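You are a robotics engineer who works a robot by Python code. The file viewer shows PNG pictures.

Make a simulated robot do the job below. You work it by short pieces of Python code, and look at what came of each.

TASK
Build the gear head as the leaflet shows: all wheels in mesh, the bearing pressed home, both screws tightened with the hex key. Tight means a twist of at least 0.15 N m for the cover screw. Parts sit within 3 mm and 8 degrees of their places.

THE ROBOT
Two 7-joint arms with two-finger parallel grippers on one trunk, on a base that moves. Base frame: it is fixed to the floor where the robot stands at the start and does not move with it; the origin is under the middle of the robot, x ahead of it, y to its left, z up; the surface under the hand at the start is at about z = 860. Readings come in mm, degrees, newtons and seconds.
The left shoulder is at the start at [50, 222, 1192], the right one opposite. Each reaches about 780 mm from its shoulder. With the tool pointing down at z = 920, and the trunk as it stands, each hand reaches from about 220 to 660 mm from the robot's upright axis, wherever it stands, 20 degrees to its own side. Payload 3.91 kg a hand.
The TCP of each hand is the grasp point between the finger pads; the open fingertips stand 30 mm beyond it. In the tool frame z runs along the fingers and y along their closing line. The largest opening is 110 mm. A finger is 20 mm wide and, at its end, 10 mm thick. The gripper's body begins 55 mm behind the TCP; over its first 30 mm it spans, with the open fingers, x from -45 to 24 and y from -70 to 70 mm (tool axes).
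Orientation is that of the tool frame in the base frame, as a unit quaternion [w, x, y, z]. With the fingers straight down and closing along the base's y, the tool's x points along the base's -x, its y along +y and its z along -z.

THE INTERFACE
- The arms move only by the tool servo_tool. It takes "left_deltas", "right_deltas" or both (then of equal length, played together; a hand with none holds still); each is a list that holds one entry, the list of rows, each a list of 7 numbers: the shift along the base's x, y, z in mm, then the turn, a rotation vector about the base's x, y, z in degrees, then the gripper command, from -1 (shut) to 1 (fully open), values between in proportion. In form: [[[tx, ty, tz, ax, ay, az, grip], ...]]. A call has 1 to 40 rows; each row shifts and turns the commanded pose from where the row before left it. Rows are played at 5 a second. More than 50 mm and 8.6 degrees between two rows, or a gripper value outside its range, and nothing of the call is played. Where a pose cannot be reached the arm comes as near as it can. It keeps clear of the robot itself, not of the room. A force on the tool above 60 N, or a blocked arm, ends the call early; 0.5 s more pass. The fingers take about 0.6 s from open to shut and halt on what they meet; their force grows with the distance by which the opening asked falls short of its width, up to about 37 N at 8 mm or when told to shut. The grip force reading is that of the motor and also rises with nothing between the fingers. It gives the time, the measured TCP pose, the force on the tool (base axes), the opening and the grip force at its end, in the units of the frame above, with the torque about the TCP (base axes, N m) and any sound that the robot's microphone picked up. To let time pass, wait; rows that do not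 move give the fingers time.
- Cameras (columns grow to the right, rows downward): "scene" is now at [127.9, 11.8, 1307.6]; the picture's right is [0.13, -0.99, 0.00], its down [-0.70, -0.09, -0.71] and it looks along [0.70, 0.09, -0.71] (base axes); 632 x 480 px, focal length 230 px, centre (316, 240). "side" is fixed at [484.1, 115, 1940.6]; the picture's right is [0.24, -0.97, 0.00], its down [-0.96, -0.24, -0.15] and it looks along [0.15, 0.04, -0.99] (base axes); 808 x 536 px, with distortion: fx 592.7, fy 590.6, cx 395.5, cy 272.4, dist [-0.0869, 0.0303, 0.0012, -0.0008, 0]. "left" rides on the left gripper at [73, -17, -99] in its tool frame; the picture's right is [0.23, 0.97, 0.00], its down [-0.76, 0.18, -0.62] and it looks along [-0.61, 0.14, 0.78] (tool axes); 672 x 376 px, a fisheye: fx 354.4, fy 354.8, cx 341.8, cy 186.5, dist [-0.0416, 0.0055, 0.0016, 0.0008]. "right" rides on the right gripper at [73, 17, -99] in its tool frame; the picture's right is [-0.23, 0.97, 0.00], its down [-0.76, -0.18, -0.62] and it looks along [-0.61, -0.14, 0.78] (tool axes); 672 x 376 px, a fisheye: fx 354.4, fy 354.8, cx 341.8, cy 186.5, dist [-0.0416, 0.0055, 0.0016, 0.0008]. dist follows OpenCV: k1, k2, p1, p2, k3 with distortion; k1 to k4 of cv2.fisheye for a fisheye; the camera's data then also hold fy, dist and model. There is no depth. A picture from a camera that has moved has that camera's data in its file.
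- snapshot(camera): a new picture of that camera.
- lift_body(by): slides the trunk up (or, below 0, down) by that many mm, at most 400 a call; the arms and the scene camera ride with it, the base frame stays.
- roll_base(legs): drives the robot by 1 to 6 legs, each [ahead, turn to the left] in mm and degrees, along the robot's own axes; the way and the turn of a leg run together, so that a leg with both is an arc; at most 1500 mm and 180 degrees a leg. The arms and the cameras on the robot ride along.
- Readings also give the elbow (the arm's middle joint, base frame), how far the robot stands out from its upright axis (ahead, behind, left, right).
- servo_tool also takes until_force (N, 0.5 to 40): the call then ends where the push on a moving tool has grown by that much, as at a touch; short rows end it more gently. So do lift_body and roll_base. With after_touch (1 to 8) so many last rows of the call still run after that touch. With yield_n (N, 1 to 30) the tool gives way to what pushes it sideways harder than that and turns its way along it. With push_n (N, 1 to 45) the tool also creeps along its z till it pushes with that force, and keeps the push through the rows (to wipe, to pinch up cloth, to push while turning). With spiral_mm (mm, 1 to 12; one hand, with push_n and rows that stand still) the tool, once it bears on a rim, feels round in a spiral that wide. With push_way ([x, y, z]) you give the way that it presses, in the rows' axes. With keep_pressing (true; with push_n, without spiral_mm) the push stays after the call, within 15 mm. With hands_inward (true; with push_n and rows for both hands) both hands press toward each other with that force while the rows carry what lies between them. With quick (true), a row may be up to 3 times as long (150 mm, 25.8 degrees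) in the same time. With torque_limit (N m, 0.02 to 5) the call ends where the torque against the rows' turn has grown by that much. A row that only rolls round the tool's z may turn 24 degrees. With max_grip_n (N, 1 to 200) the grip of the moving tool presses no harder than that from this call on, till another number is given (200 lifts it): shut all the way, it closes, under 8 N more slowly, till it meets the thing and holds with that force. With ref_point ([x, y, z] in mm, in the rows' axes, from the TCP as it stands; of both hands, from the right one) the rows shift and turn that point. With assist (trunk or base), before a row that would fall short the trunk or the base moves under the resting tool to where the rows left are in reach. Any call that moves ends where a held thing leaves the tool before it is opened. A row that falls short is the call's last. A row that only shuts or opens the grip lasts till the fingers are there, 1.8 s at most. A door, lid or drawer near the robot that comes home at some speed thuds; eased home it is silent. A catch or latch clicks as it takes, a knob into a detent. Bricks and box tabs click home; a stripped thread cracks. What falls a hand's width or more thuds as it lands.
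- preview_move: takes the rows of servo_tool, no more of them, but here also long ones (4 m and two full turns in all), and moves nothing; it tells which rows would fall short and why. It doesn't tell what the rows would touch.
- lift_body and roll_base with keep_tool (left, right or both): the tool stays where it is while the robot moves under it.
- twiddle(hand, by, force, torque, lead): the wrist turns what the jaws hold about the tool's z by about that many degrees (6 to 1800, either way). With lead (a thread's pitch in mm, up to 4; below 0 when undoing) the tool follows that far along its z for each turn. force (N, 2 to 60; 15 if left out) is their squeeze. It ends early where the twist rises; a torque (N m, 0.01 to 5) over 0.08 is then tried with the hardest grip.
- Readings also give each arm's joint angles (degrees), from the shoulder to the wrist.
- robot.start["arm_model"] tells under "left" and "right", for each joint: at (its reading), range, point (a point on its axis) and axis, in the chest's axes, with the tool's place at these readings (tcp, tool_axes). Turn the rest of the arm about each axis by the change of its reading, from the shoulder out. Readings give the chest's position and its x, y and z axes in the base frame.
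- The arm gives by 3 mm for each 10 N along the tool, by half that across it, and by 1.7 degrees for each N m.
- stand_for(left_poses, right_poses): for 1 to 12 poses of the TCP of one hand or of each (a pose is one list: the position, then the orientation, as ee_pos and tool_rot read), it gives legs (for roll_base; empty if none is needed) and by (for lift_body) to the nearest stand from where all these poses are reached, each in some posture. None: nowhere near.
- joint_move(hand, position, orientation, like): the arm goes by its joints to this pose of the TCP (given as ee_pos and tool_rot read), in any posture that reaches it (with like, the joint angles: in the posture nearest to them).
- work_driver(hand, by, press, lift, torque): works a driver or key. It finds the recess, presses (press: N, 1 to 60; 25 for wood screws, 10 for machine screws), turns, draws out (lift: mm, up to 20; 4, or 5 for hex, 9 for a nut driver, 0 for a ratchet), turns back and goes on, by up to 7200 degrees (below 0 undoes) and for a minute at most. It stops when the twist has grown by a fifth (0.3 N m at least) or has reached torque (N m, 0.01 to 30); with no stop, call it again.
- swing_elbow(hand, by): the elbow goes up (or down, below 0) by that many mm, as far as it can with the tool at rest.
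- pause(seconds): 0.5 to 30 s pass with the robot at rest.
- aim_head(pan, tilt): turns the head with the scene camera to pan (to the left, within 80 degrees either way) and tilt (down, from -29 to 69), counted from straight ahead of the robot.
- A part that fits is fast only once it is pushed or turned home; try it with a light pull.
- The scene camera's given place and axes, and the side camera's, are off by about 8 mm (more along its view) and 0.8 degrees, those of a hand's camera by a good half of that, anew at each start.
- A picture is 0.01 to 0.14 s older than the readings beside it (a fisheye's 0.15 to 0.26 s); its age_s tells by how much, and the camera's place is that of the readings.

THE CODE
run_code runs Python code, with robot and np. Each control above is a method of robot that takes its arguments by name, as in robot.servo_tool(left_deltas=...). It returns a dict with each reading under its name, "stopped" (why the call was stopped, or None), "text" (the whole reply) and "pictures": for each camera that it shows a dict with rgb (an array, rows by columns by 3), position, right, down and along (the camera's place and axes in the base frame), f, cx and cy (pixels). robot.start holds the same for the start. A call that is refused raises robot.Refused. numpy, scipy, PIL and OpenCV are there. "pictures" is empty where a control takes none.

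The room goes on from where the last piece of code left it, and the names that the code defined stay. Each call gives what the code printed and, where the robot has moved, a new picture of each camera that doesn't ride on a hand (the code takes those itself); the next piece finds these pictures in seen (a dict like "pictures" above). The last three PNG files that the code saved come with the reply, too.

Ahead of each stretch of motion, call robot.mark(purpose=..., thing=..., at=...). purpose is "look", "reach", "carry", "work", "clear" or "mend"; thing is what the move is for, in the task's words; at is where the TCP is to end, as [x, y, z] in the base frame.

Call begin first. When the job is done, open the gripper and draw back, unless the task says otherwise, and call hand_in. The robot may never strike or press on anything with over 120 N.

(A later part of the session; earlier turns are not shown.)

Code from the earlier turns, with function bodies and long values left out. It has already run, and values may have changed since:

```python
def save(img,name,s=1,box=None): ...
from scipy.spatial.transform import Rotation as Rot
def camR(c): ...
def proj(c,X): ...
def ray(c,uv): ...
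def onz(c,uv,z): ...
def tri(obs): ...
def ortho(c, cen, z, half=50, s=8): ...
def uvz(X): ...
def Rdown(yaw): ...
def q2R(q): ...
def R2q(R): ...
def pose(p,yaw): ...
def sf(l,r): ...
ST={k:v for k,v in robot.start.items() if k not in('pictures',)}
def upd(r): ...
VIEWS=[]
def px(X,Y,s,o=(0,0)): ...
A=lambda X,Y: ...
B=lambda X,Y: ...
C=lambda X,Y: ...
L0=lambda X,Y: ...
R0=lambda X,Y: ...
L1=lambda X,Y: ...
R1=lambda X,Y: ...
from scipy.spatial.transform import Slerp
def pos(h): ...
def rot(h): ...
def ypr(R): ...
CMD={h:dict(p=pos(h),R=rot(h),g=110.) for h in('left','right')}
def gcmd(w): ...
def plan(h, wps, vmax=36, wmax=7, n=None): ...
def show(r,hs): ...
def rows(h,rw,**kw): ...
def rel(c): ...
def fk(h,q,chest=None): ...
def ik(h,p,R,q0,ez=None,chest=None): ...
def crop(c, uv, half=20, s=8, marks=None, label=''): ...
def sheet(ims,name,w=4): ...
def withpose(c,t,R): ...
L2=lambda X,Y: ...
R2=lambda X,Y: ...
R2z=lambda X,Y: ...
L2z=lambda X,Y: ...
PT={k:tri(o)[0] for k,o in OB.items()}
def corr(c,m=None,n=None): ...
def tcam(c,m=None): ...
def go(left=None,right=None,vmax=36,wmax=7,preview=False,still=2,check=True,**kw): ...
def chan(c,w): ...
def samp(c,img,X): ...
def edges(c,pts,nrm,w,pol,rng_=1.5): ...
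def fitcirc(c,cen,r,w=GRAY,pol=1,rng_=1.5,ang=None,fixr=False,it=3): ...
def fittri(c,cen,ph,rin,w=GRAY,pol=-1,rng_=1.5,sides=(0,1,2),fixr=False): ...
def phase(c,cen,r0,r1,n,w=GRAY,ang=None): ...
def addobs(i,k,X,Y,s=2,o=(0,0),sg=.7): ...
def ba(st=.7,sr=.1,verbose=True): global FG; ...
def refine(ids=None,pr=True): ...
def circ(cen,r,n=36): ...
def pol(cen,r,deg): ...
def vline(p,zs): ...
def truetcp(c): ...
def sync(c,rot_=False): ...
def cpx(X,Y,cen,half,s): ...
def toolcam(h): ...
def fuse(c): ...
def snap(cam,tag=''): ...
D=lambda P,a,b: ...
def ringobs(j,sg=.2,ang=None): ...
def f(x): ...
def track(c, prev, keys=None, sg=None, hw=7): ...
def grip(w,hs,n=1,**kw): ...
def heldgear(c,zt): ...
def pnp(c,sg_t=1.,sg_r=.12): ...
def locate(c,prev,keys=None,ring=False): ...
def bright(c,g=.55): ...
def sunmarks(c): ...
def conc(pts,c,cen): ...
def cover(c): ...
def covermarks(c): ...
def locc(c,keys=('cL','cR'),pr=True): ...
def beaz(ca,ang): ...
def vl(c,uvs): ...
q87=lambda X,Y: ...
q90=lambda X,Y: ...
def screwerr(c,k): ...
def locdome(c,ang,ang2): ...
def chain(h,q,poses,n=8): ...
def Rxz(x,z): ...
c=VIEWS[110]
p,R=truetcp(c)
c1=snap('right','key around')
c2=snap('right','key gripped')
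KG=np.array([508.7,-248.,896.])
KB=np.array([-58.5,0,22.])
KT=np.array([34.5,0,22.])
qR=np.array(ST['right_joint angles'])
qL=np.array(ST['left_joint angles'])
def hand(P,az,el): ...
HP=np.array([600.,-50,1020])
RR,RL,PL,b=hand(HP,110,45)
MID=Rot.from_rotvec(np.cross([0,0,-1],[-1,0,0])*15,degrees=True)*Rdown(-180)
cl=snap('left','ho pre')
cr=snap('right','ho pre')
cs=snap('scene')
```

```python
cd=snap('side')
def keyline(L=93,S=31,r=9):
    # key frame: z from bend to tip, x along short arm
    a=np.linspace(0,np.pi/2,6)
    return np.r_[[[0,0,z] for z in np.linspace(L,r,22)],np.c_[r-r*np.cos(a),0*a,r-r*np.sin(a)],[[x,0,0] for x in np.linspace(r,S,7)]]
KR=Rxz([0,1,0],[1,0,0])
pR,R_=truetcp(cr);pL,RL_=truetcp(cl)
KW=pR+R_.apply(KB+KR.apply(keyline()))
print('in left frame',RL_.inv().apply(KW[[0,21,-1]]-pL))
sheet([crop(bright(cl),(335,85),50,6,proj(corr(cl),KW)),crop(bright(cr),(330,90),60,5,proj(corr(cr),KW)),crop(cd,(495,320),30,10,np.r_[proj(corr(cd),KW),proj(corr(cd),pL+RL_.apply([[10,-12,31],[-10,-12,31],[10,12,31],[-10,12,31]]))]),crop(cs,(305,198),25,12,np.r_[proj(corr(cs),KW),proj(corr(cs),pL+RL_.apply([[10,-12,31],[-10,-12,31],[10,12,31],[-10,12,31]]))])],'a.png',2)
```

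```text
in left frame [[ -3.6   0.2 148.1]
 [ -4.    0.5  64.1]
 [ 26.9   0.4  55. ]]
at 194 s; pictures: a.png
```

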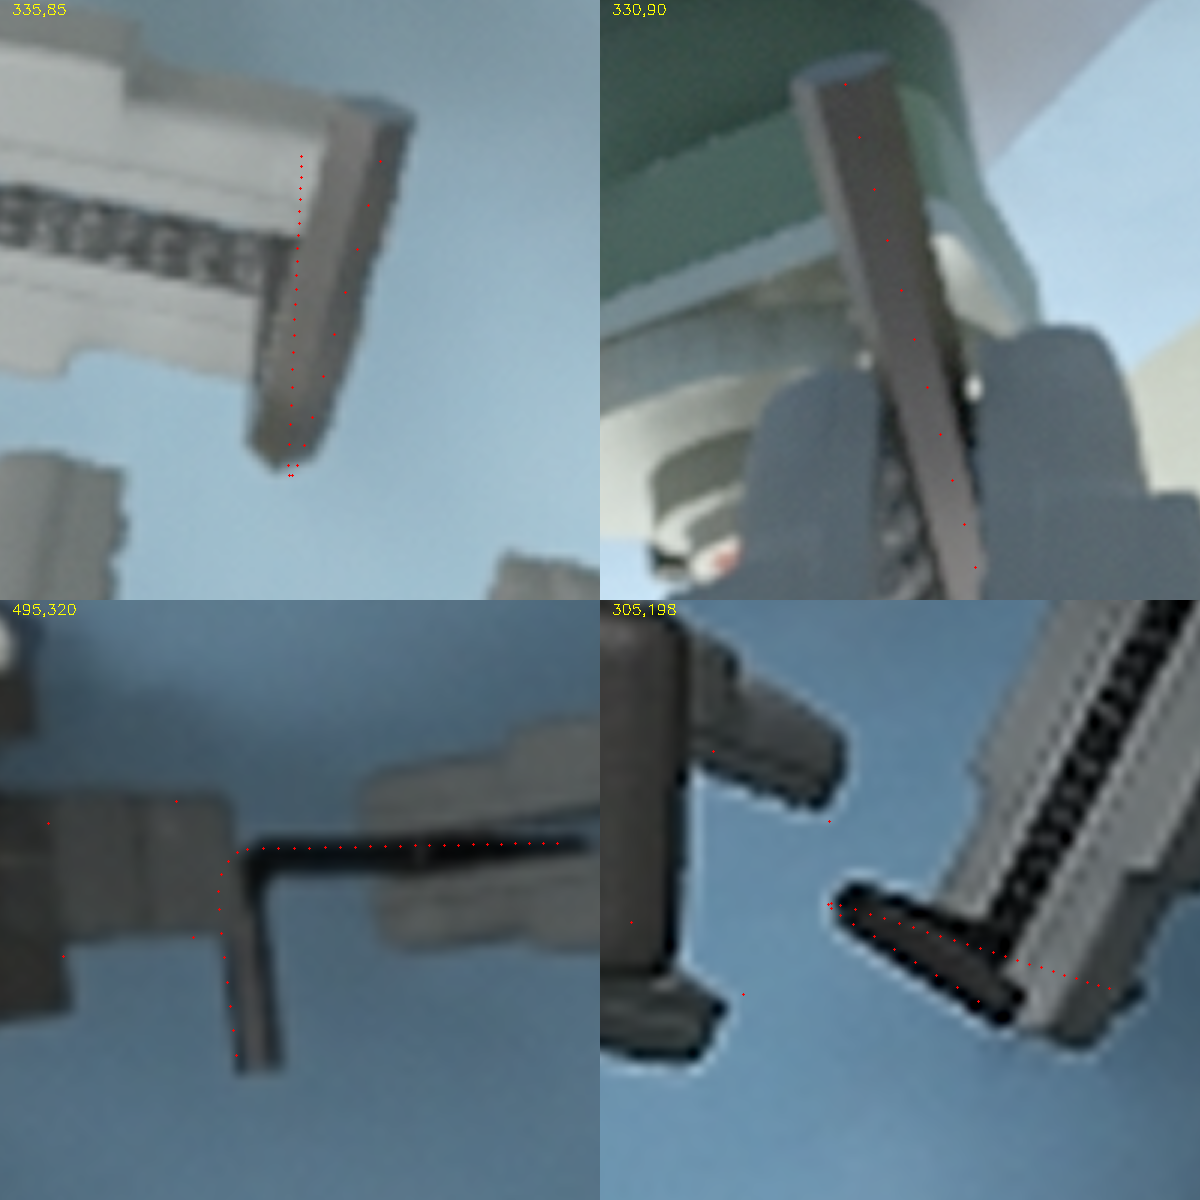

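```python
tg=CMD['left']['p']+RL.apply([-1.7,-1.2,54])
robot.mark(purpose='reach',thing='hex key',at=[float(x) for x in tg])
go(left=[(CMD['left']['p']+RL.apply([-1.7,-1.2,25]),None,22),(tg,None,20)],vmax=16,until_force=6)
cl=snap('left','ho around');cr=snap('right','ho around');cs=snap('scene');cd=snap('side');print(cl['id'])
pL,RL_=truetcp(cl);pR,R_=truetcp(cr);print(RL_.inv().apply(pR+R_.apply([KT,KB])-pL))
KM=keyline(90)+[0,0,4]
sheet([crop(bright(cl),(340,115),75,5,proj(tcam(cl),KM)),crop(cd,(495,320),30,12,proj(corr(cd),pL+RL_.apply(np.r_[KM,[[10,-10,31],[-10,-10,31],[10,-20,31],[-10,-20,31]]])))],'a.png',2)
```

```text
left p [ 581.5    2.3 1046.1] cmd [ 582.2    3.9 1047.4] ypr [ 20.1  -0.  -45. ] F [0.8, 0.0, 0.6] T [0.05, -0.01, 0.03] open 21.8 gf 0.1 
   q [85.1, 21.6, -87.6, 118.7, -123.9, 57.9, -44.8] elb [599.8, 410.1, 1167.6]
stopped: None | clock: 196.9 | left_mean force: [-0.24, -0.09, 0.16] | right_mean force: [0.27, 0.18, -0.39] | left joints allow a turn about the tool's z of: [210.0, -270.0] | chest position: [216.8, 158.7, 1192.7]
117
[[-1.5  1.6 94.5]
 [-1.7  1.9  1.5]]
Traceback (most recent call last):
  File "code100", line 7, in <module>
    sheet([crop(bright(cl),(340,115),75,5,proj(tcam(cl),KM)),crop(cd,(495,320),30,12,proj(corr(cd),pL+RL_.apply(np.r_[KM,[[10,-10,31],[-10,-10,31],[10,-20,31],[-10,-20,31]]])))],'a.png',2)
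    ~~~~~^^^^^^^^^^^^^^^^^^^^^^^^^^^^^^^^^^^^^^^^^^^^^^^^^^^^^^^^^^^^^^^^^^^^^^^^^^^^^^^^^^^^^^^^^^^^^^^^^^^^^^^^^^^^^^^^^^^^^^^^^^^^^^^^^^^^^^^^^^^^^^^^^^^^^^^^^^^^^^^^^^^^^^^^^^^^^^^^^^^
  File "code11", line 16, in sheet
    Image.fromarray(np.vstack([np.hstack(ims[i:i+w]) for i in range(0,len(ims),w)])).save(name)
                               ~~~~~~~~~^^^^^^^^^^^^
ValueError: all the input array dimensions except for the concatenation axis must match exactly, but along dimension 0, the array at index 0 has size 750 and the array at index 1 has size 720
at 197 s; pictures: scene, side
```

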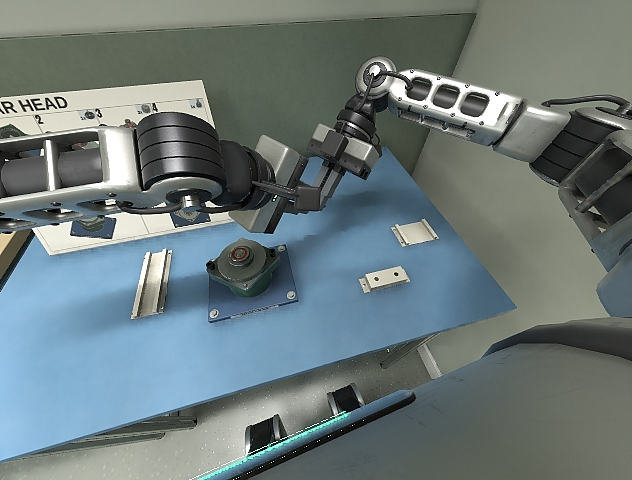

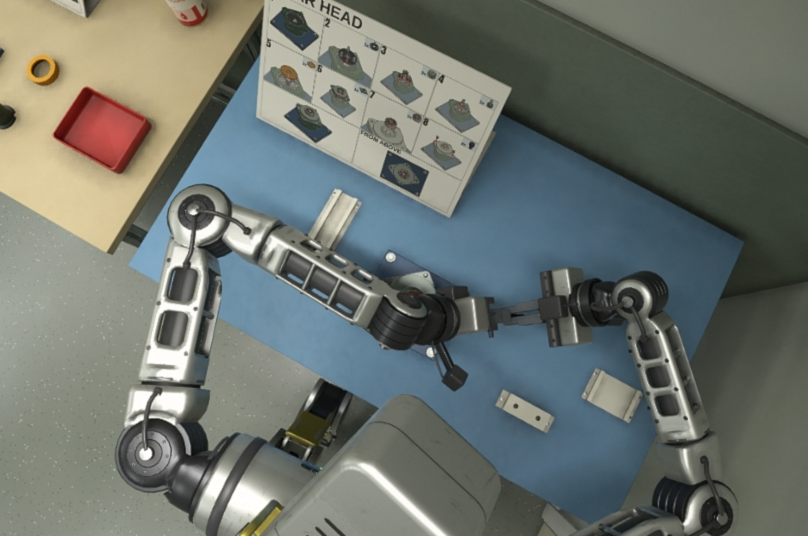

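```python
sheet([crop(bright(cl),(340,115),75,6,proj(tcam(cl),KM)),crop(cd,(505,320),30,15,proj(corr(cd),pL+RL_.apply(np.r_[KM,[[10,-10,31],[-10,-10,31],[10,-20,31],[-10,-20,31]]])))],'a.png',2)
```

```text
at 197 s; pictures: a.png
```

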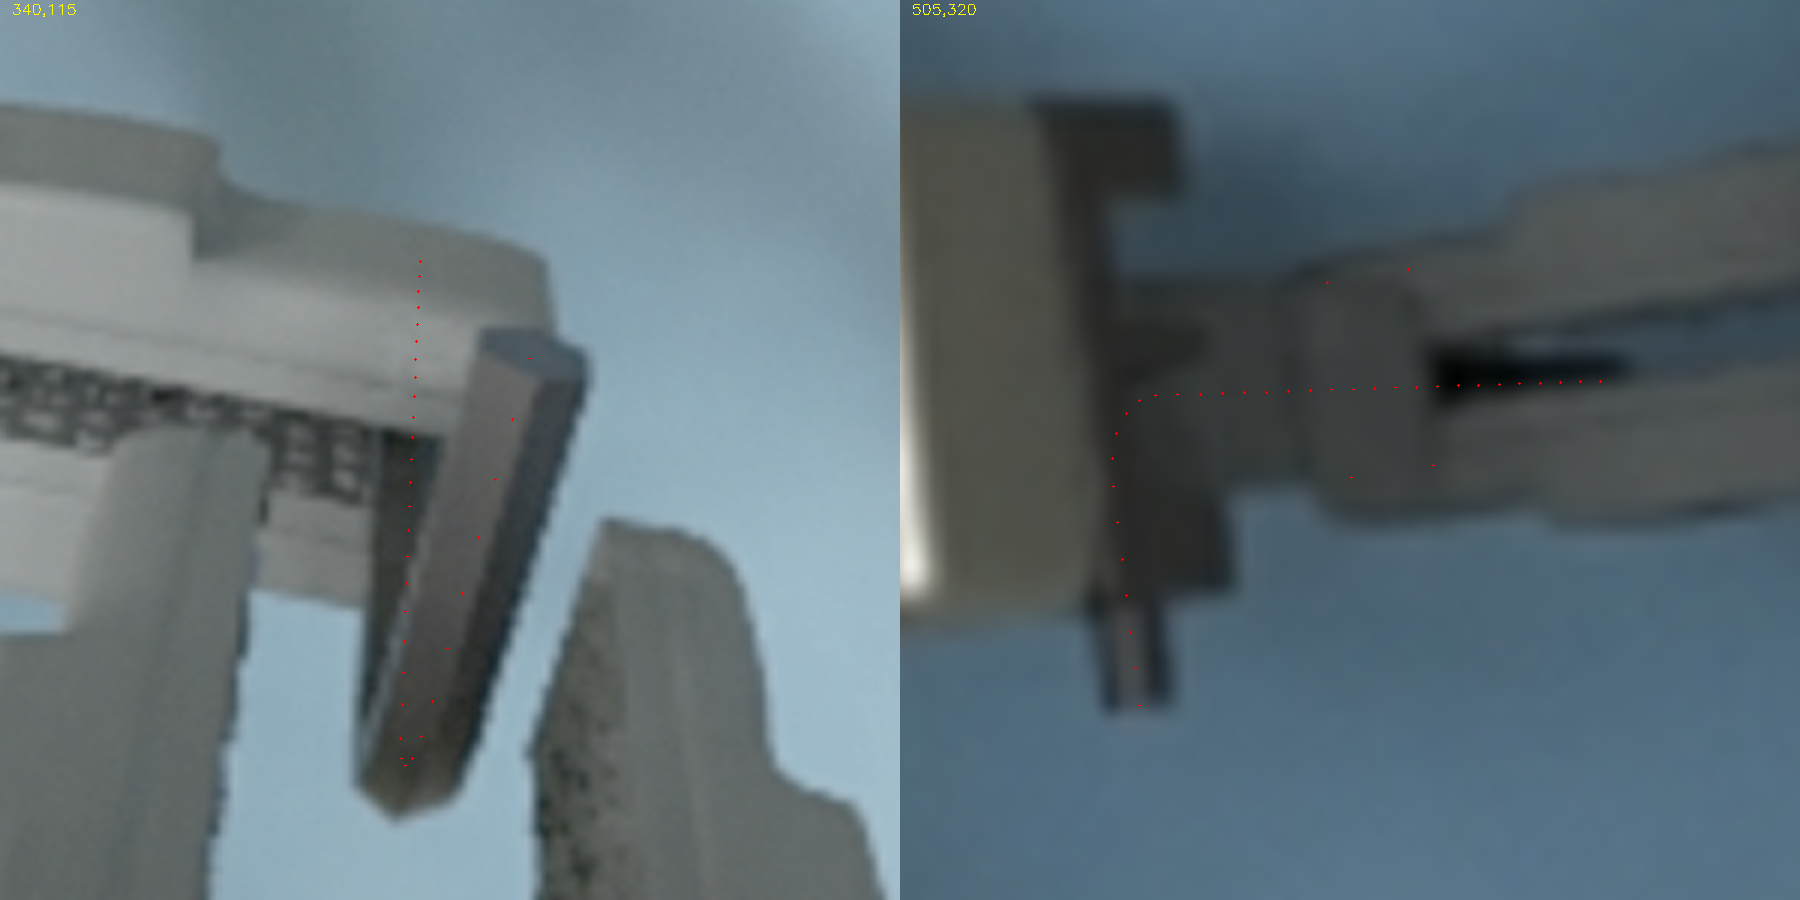

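```python
grip(0,['left'],n=2,max_grip_n=200)
print(ST['right_wrist_force'])
assert 2<ST['left_opening']<8
HLv=snap('left','ho both');HRv=snap('right','ho both');HLC=dict(CMD['left'])
robot.mark(purpose='clear',thing='hex key',at=[float(x) for x in HP])
grip(26,['right'],n=2)
cl=snap('left','ho left');cr=snap('right','ho left');print(cl['id'],truetcp(cl)[0],truetcp(HLv)[0])
sheet([crop(bright(cl),(340,115),75,6,proj(tcam(cl),KM)),crop(bright(cr),(340,115),75,6)],'a.png',2)
```

```text
left p [ 580.7    2.2 1048. ] cmd [ 582.2    3.9 1047.4] ypr [ 20.1  -0.  -45. ] F [0.7, 0.9, 0.3] T [0.06, 0.01, -0.01] open 5.7 gf 36.7 
   q [85.1, 21.7, -87.6, 118.6, -123.8, 58.0, -44.9] elb [599.8, 410.1, 1167.6]
stopped: None | clock: 197.7 | left_mean force: [0.1, 0.22, 0.08] | right_mean force: [-0.01, -0.29, -0.26] | left joints allow a turn about the tool's z of: [210.0, -270.0] | chest position: [216.8, 158.8, 1192.7]
[-0.9, -0.3, 0.4]
right p [ 602.9  -48.2 1020.3] cmd [ 600.  -50. 1020.] ypr [109.5 -45.    0.7] F [-1.1, 0.1, -0.4] T [-0.02, 0.01, 0.04] open 25.8 gf 0.0 
   q [73.9, 47.9, -74.2, 91.5, -56.5, 85.0, 101.3] elb [392.0, -308.0, 1137.0]
stopped: None | clock: 198.5 | left_mean force: [0.11, 0.16, 0.09] | right_mean force: [-0.1, 0.33, -0.33] | right joints allow a turn about the tool's z of: [80.0, -280.0] | chest position: [216.8, 158.8, 1192.7]
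123 [ 581.2    2.2 1047.8] [ 581.6    3.1 1048.4]
at 199 s; pictures: scene, side, a.png
```

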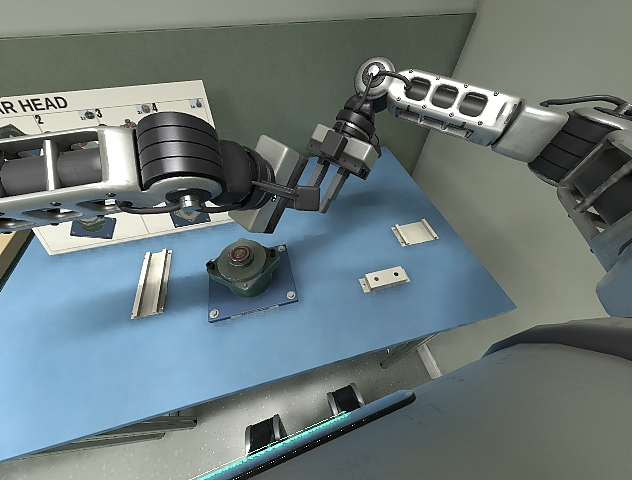

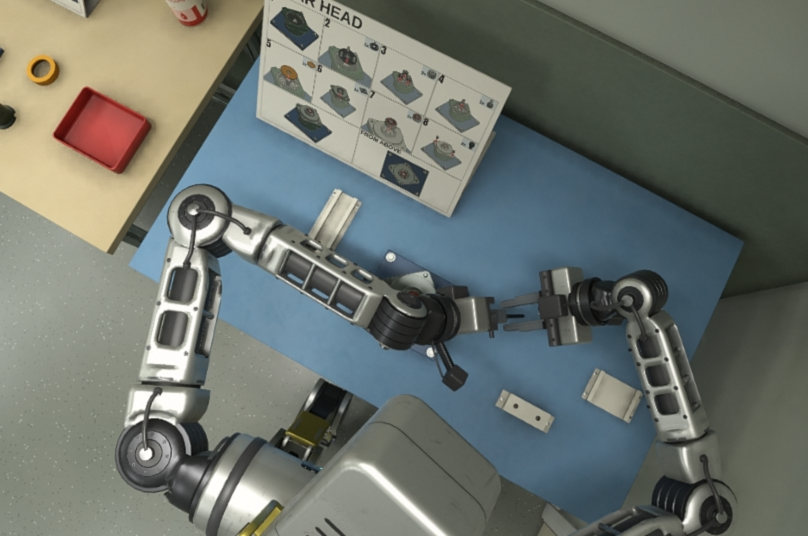

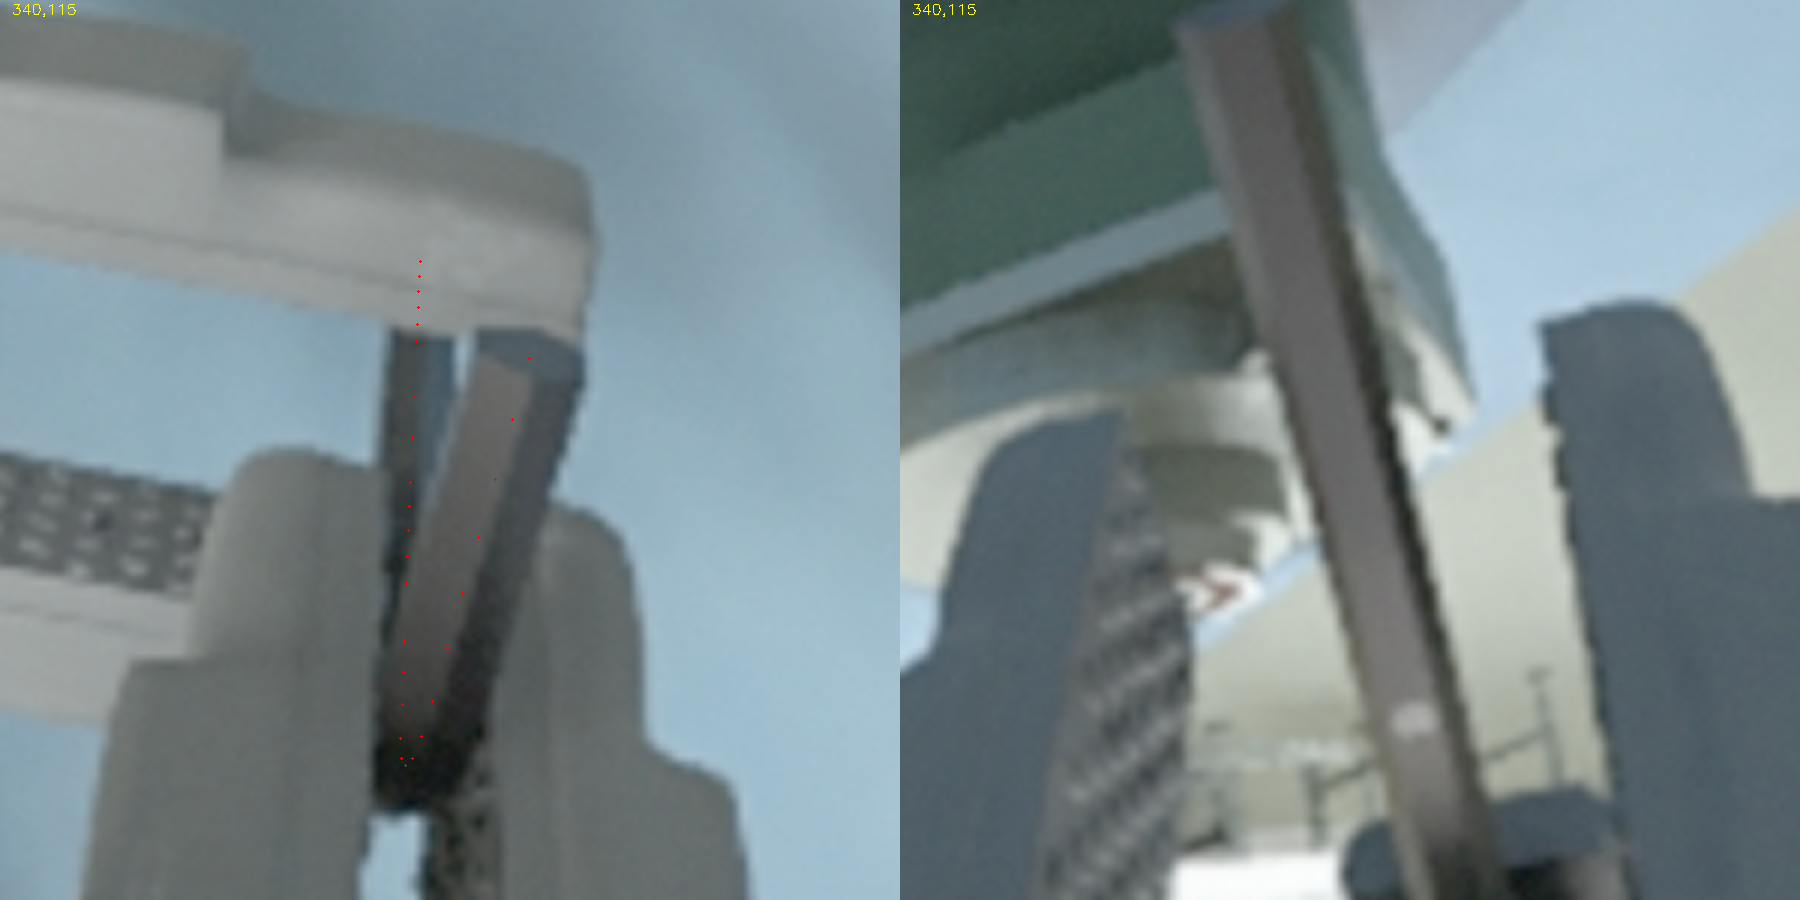

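```python
HL=(truetcp(cl)[0]+truetcp(HLv)[0])/2;CMD['left']['p']=HL.copy()
robot.mark(purpose='carry',thing='hex key',at=[575.3,67.5,1052])
go(left=[(HL+[-7,20,8],Slerp([0,1],Rot.concatenate([RL,Rdown(20)]))(.25),0),([574.5,62,1060],Slerp([0,1],Rot.concatenate([RL,Rdown(20)]))(.92),0),([575.3,67.5,1052],20,0)],vmax=14,wmax=6)
cl=snap('left','over R');cr=snap('right','over R');cs=snap('scene');print(cl['id'],truetcp(cl)[0])
save(bright(cl)['rgb'],'a.png',2);save(bright(cr)['rgb'],'b.png',2)
```

```text
left p [ 576.2   67.7 1051.8] cmd [ 575.3   67.5 1052. ] ypr [20.  -0.1 -0.2] F [-0.1, 0.1, -1.1] T [-0.02, -0.05, 0.0] open 5.7 gf 36.3 
   q [98.3, 11.3, -89.7, 100.1, -81.9, 90.4, -61.1] elb [598.7, 355.9, 1238.0]
stopped: None | clock: 201.0 | left_mean force: [0.11, 0.12, -0.78] | right_mean force: [0.01, 0.09, 0.23] | left joints allow a turn about the tool's z of: [110.0, -280.0] | chest position: [216.6, 160.7, 1192.7]
125 [ 576.5   68.4 1051.8]
at 201 s; pictures: scene, side, a.png, b.png
```

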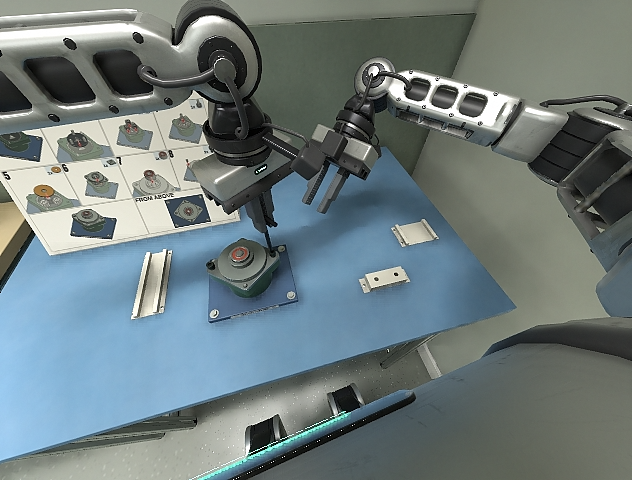

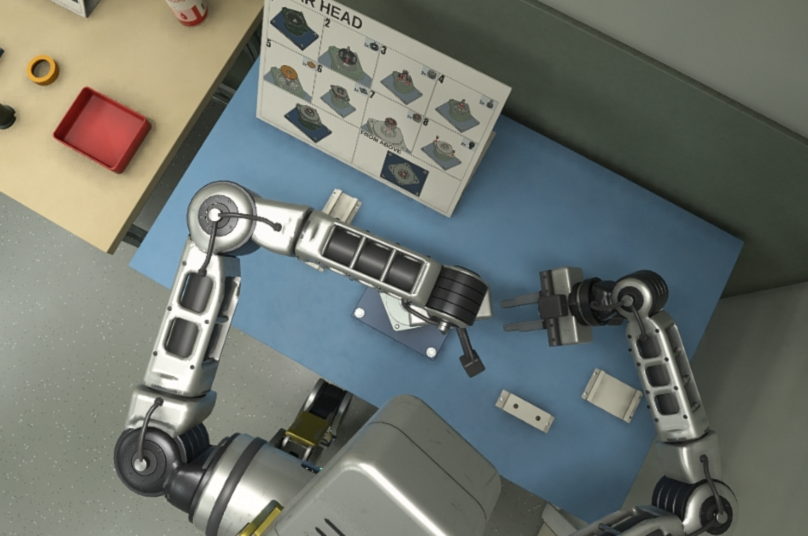

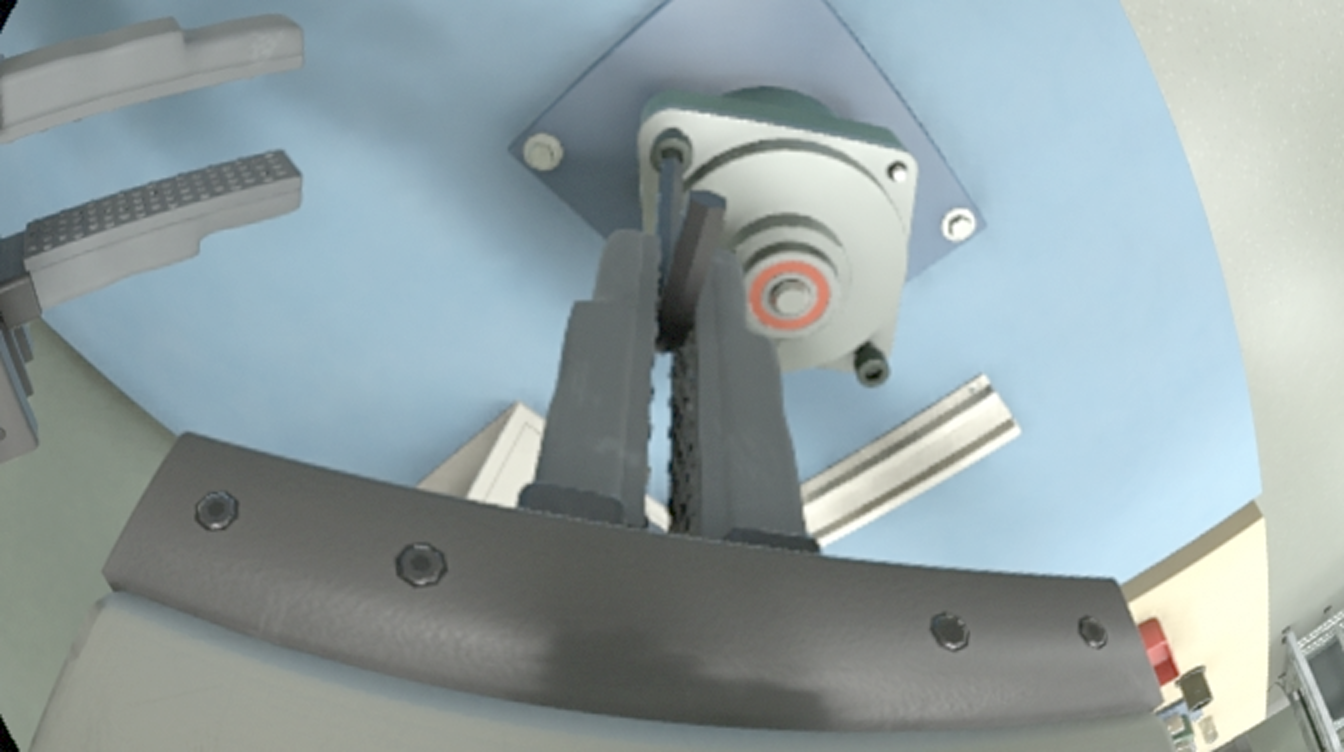

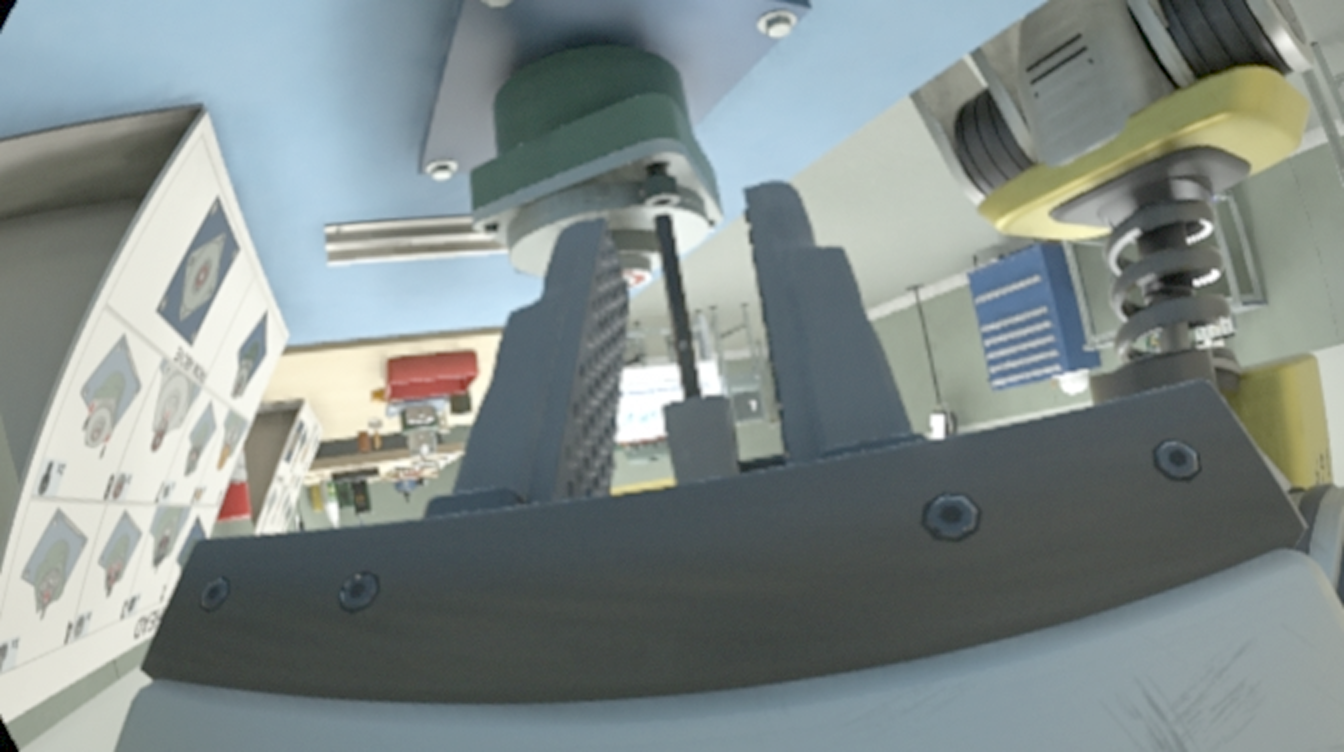

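```python
AX=np.array([[*PT['cR'][:2],z] for z in (934.5,940.5,948.5,958,968,978,988)])
sheet([crop(bright(cl),(336,82),30,12,proj(corr(cl),AX)),crop(bright(cr),(331,100),30,12,proj(corr(cr),AX))],'a.png',2)
```

```text
at 201 s; pictures: a.png
```

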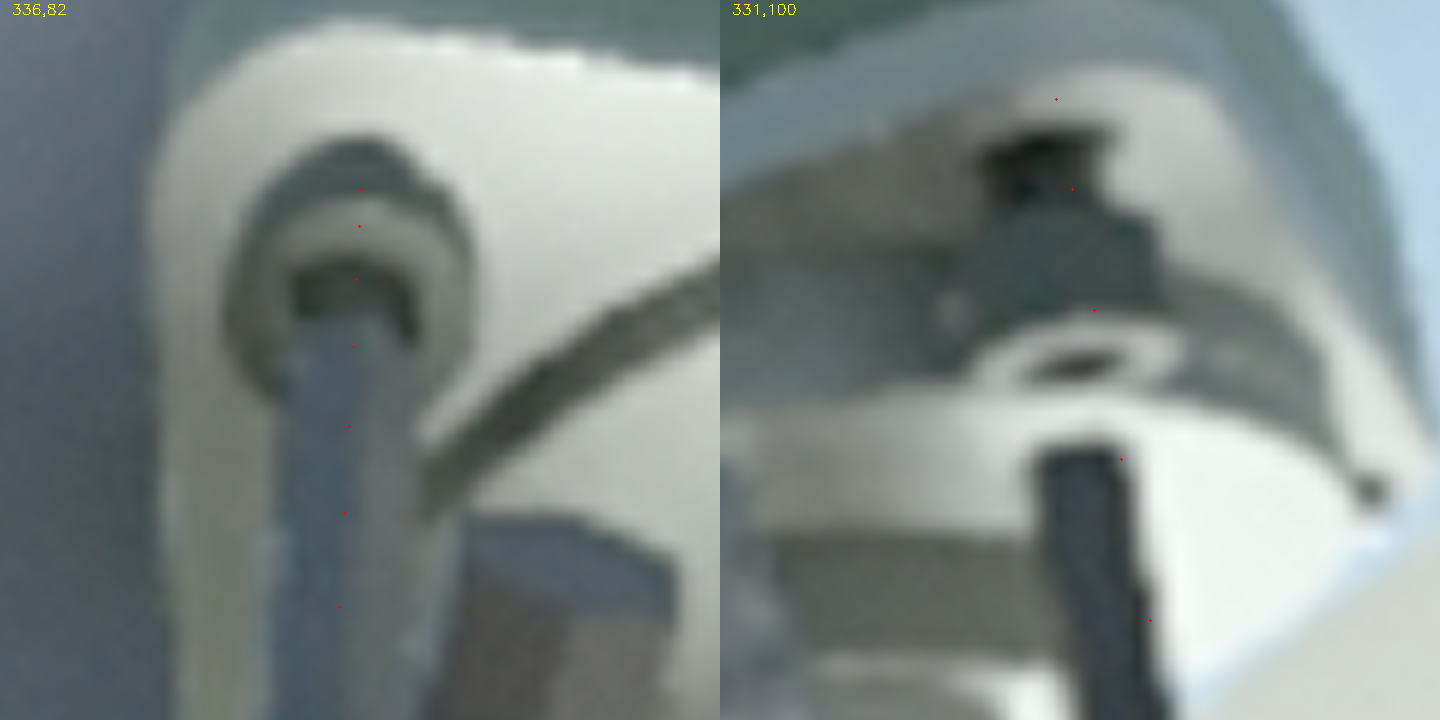

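```python
robot.mark(purpose='work',thing='first screw with the hex key',at=[575.3,67.5,1036])
r=upd(robot.work_driver(hand='left',by=3600,press=10,lift=5,torque=0.26));print(r['text'])
cl=snap('left','drive R');cr=snap('right','drive R');print(cl['id'])
sheet([crop(bright(cl),(340,115),75,6,proj(tcam(cl),KM)),crop(bright(cr),(335,140),75,6)],'a.png',2)
```

```text
clock: 263.9
left_ee_pos: [579.1, 69.8, 1047.1]
left_tool_rot: [0.004, 0.887, -0.462, 0.014]
left_wrist_force: [-1.2, 0.0, -0.3]
left_mean force: [-0.08, 0.25, 3.75]
left_wrist_torque: [0.0, -0.04, 0.01]
left_opening: 5.7
left_gripper_force: 37.1
left_joint angles: [99.6, 12.4, -91.8, 101.2, -82.2, 87.4, 43.6]
left_elbow: [599.6, 363.0, 1242.7]
right_ee_pos: [602.7, -48.6, 1020.3]
right_tool_rot: [-0.216, 0.756, -0.531, -0.315]
right_wrist_force: [-0.8, -0.1, -0.1]
right_mean force: [-0.01, 0.07, -0.03]
right_wrist_torque: [0.01, 0.0, 0.02]
right_opening: 25.8
right_gripper_force: 0.0
right_joint angles: [73.9, 48.0, -74.2, 91.6, -56.5, 84.9, 101.3]
right_elbow: [394.5, -307.7, 1141.0]
trunk travel left (down, up): [-435.0, 48.0]
robot x, y, heading: [218.3, 156.7, -10.2]
stands out: [541.0, 293.0, 314.0, 500.0]
chest position: [216.7, 160.5, 1192.2]
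chest axes: [[0.9845, -0.1754, -0.0001], [0.1754, 0.9845, 0.0001], [0.0001, -0.0001, 1.0]]
head pan, tilt: [-18.1, 52.1]
turned: 0.0
stopped: the bit has found no recess
128
at 264 s; pictures: scene, side, a.png
```

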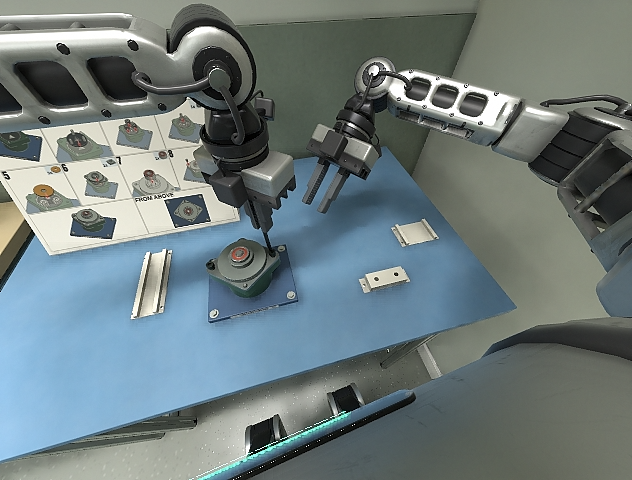

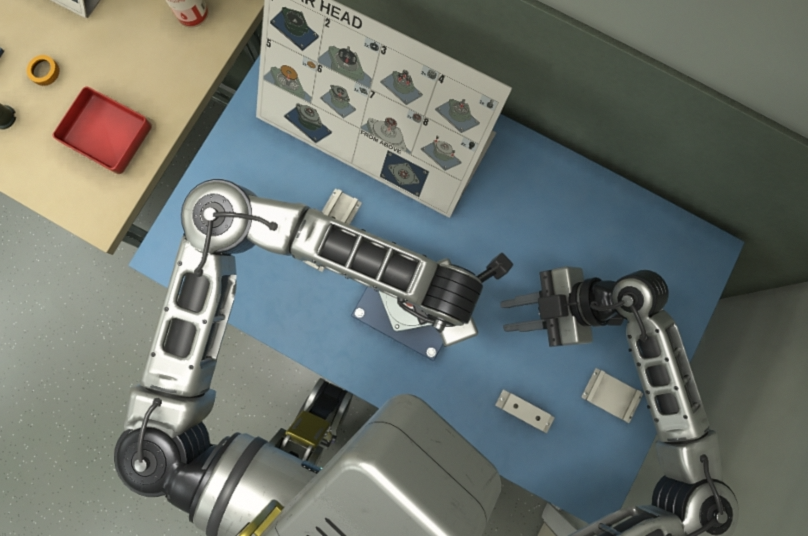

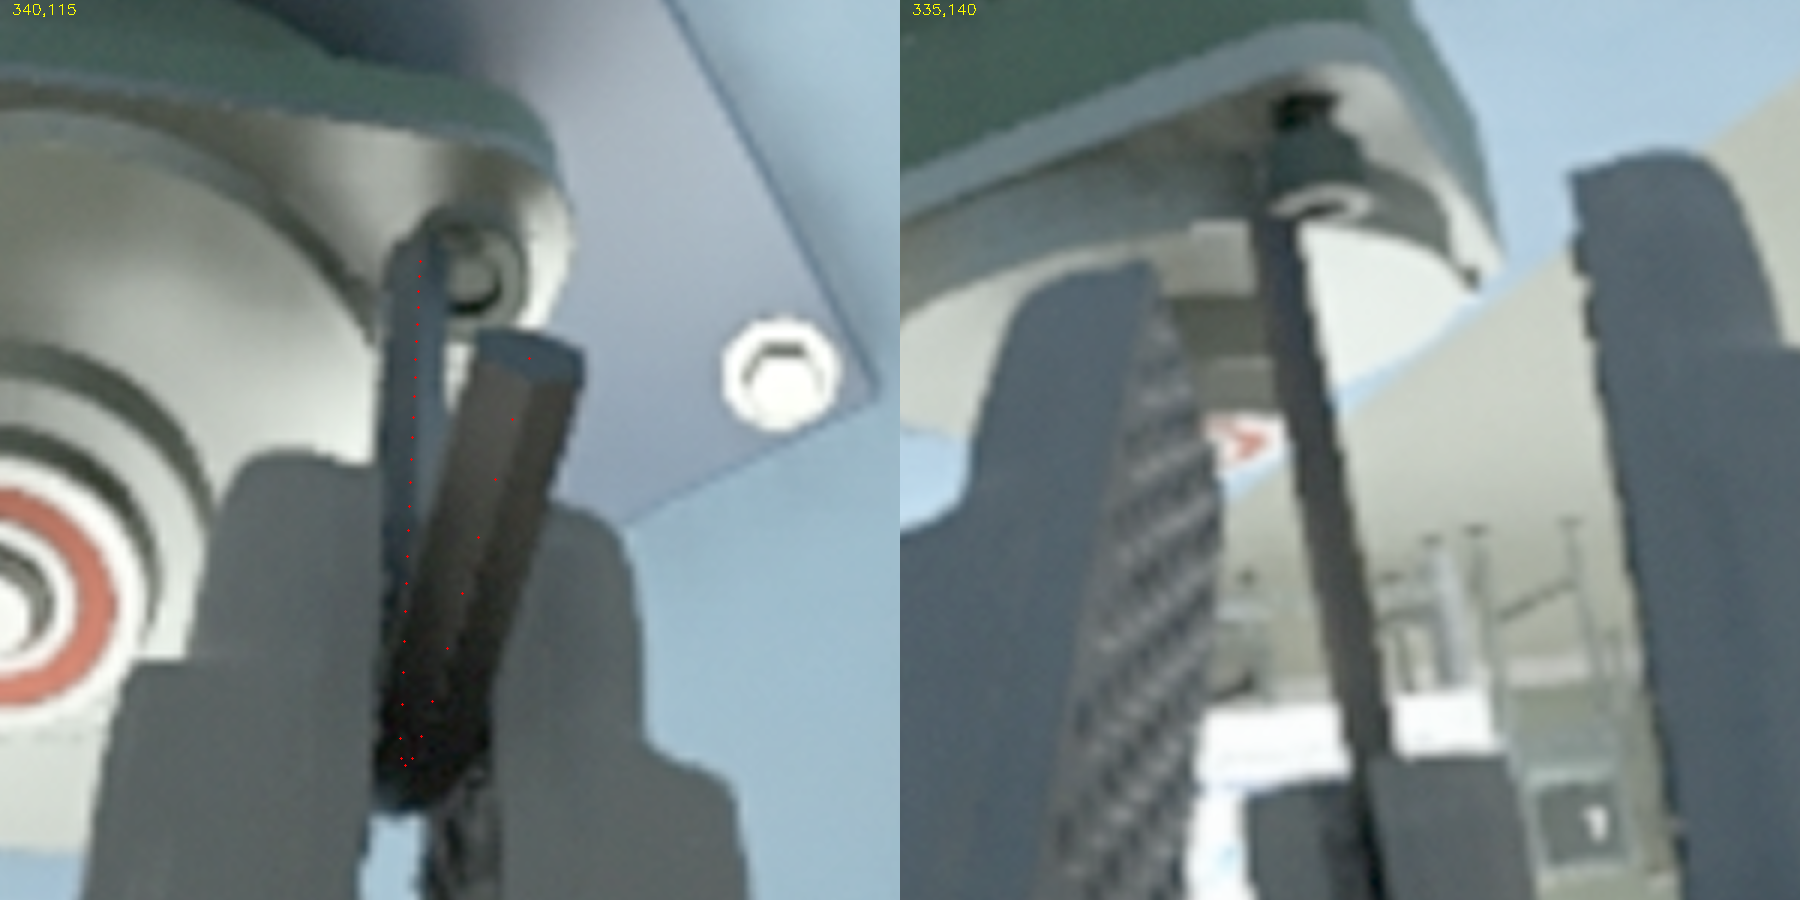

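```python
print(ypr(rot('left')),truetcp(cl)[0])
def gam(im,g=.55): 
    im=im.astype(float);im=(im-im.min())/(np.percentile(im,99)-im.min());return (np.clip(im,0,1)**g*255).astype(np.uint8)
S1=np.array([*PT['cR'][:2],948.5]);S2=np.array([*PT['cL'][:2],949.])
ims=[gam(ortho(corr(VIEWS[i]),S1,948.5,12,20)) for i in (99,113,125,128)]+[gam(ortho(corr(VIEWS[i]),S2,949,12,20)) for i in (107,125,128)]+[gam(ortho(corr(VIEWS[117]),S1,949,12,20))]
sheet(ims,'a.png',4)
sheet([gam(crop(VIEWS[126],(331,100),30,12),.8),gam(crop(cr,(331,100),30,12),.8)],'b.png',2)
save(bright(cl)['rgb'],'c.png',2)
```

```text
[125.    1.6  -0.3] [ 579.4   70.9 1046.5]
at 264 s; pictures: a.png, b.png, c.png
```

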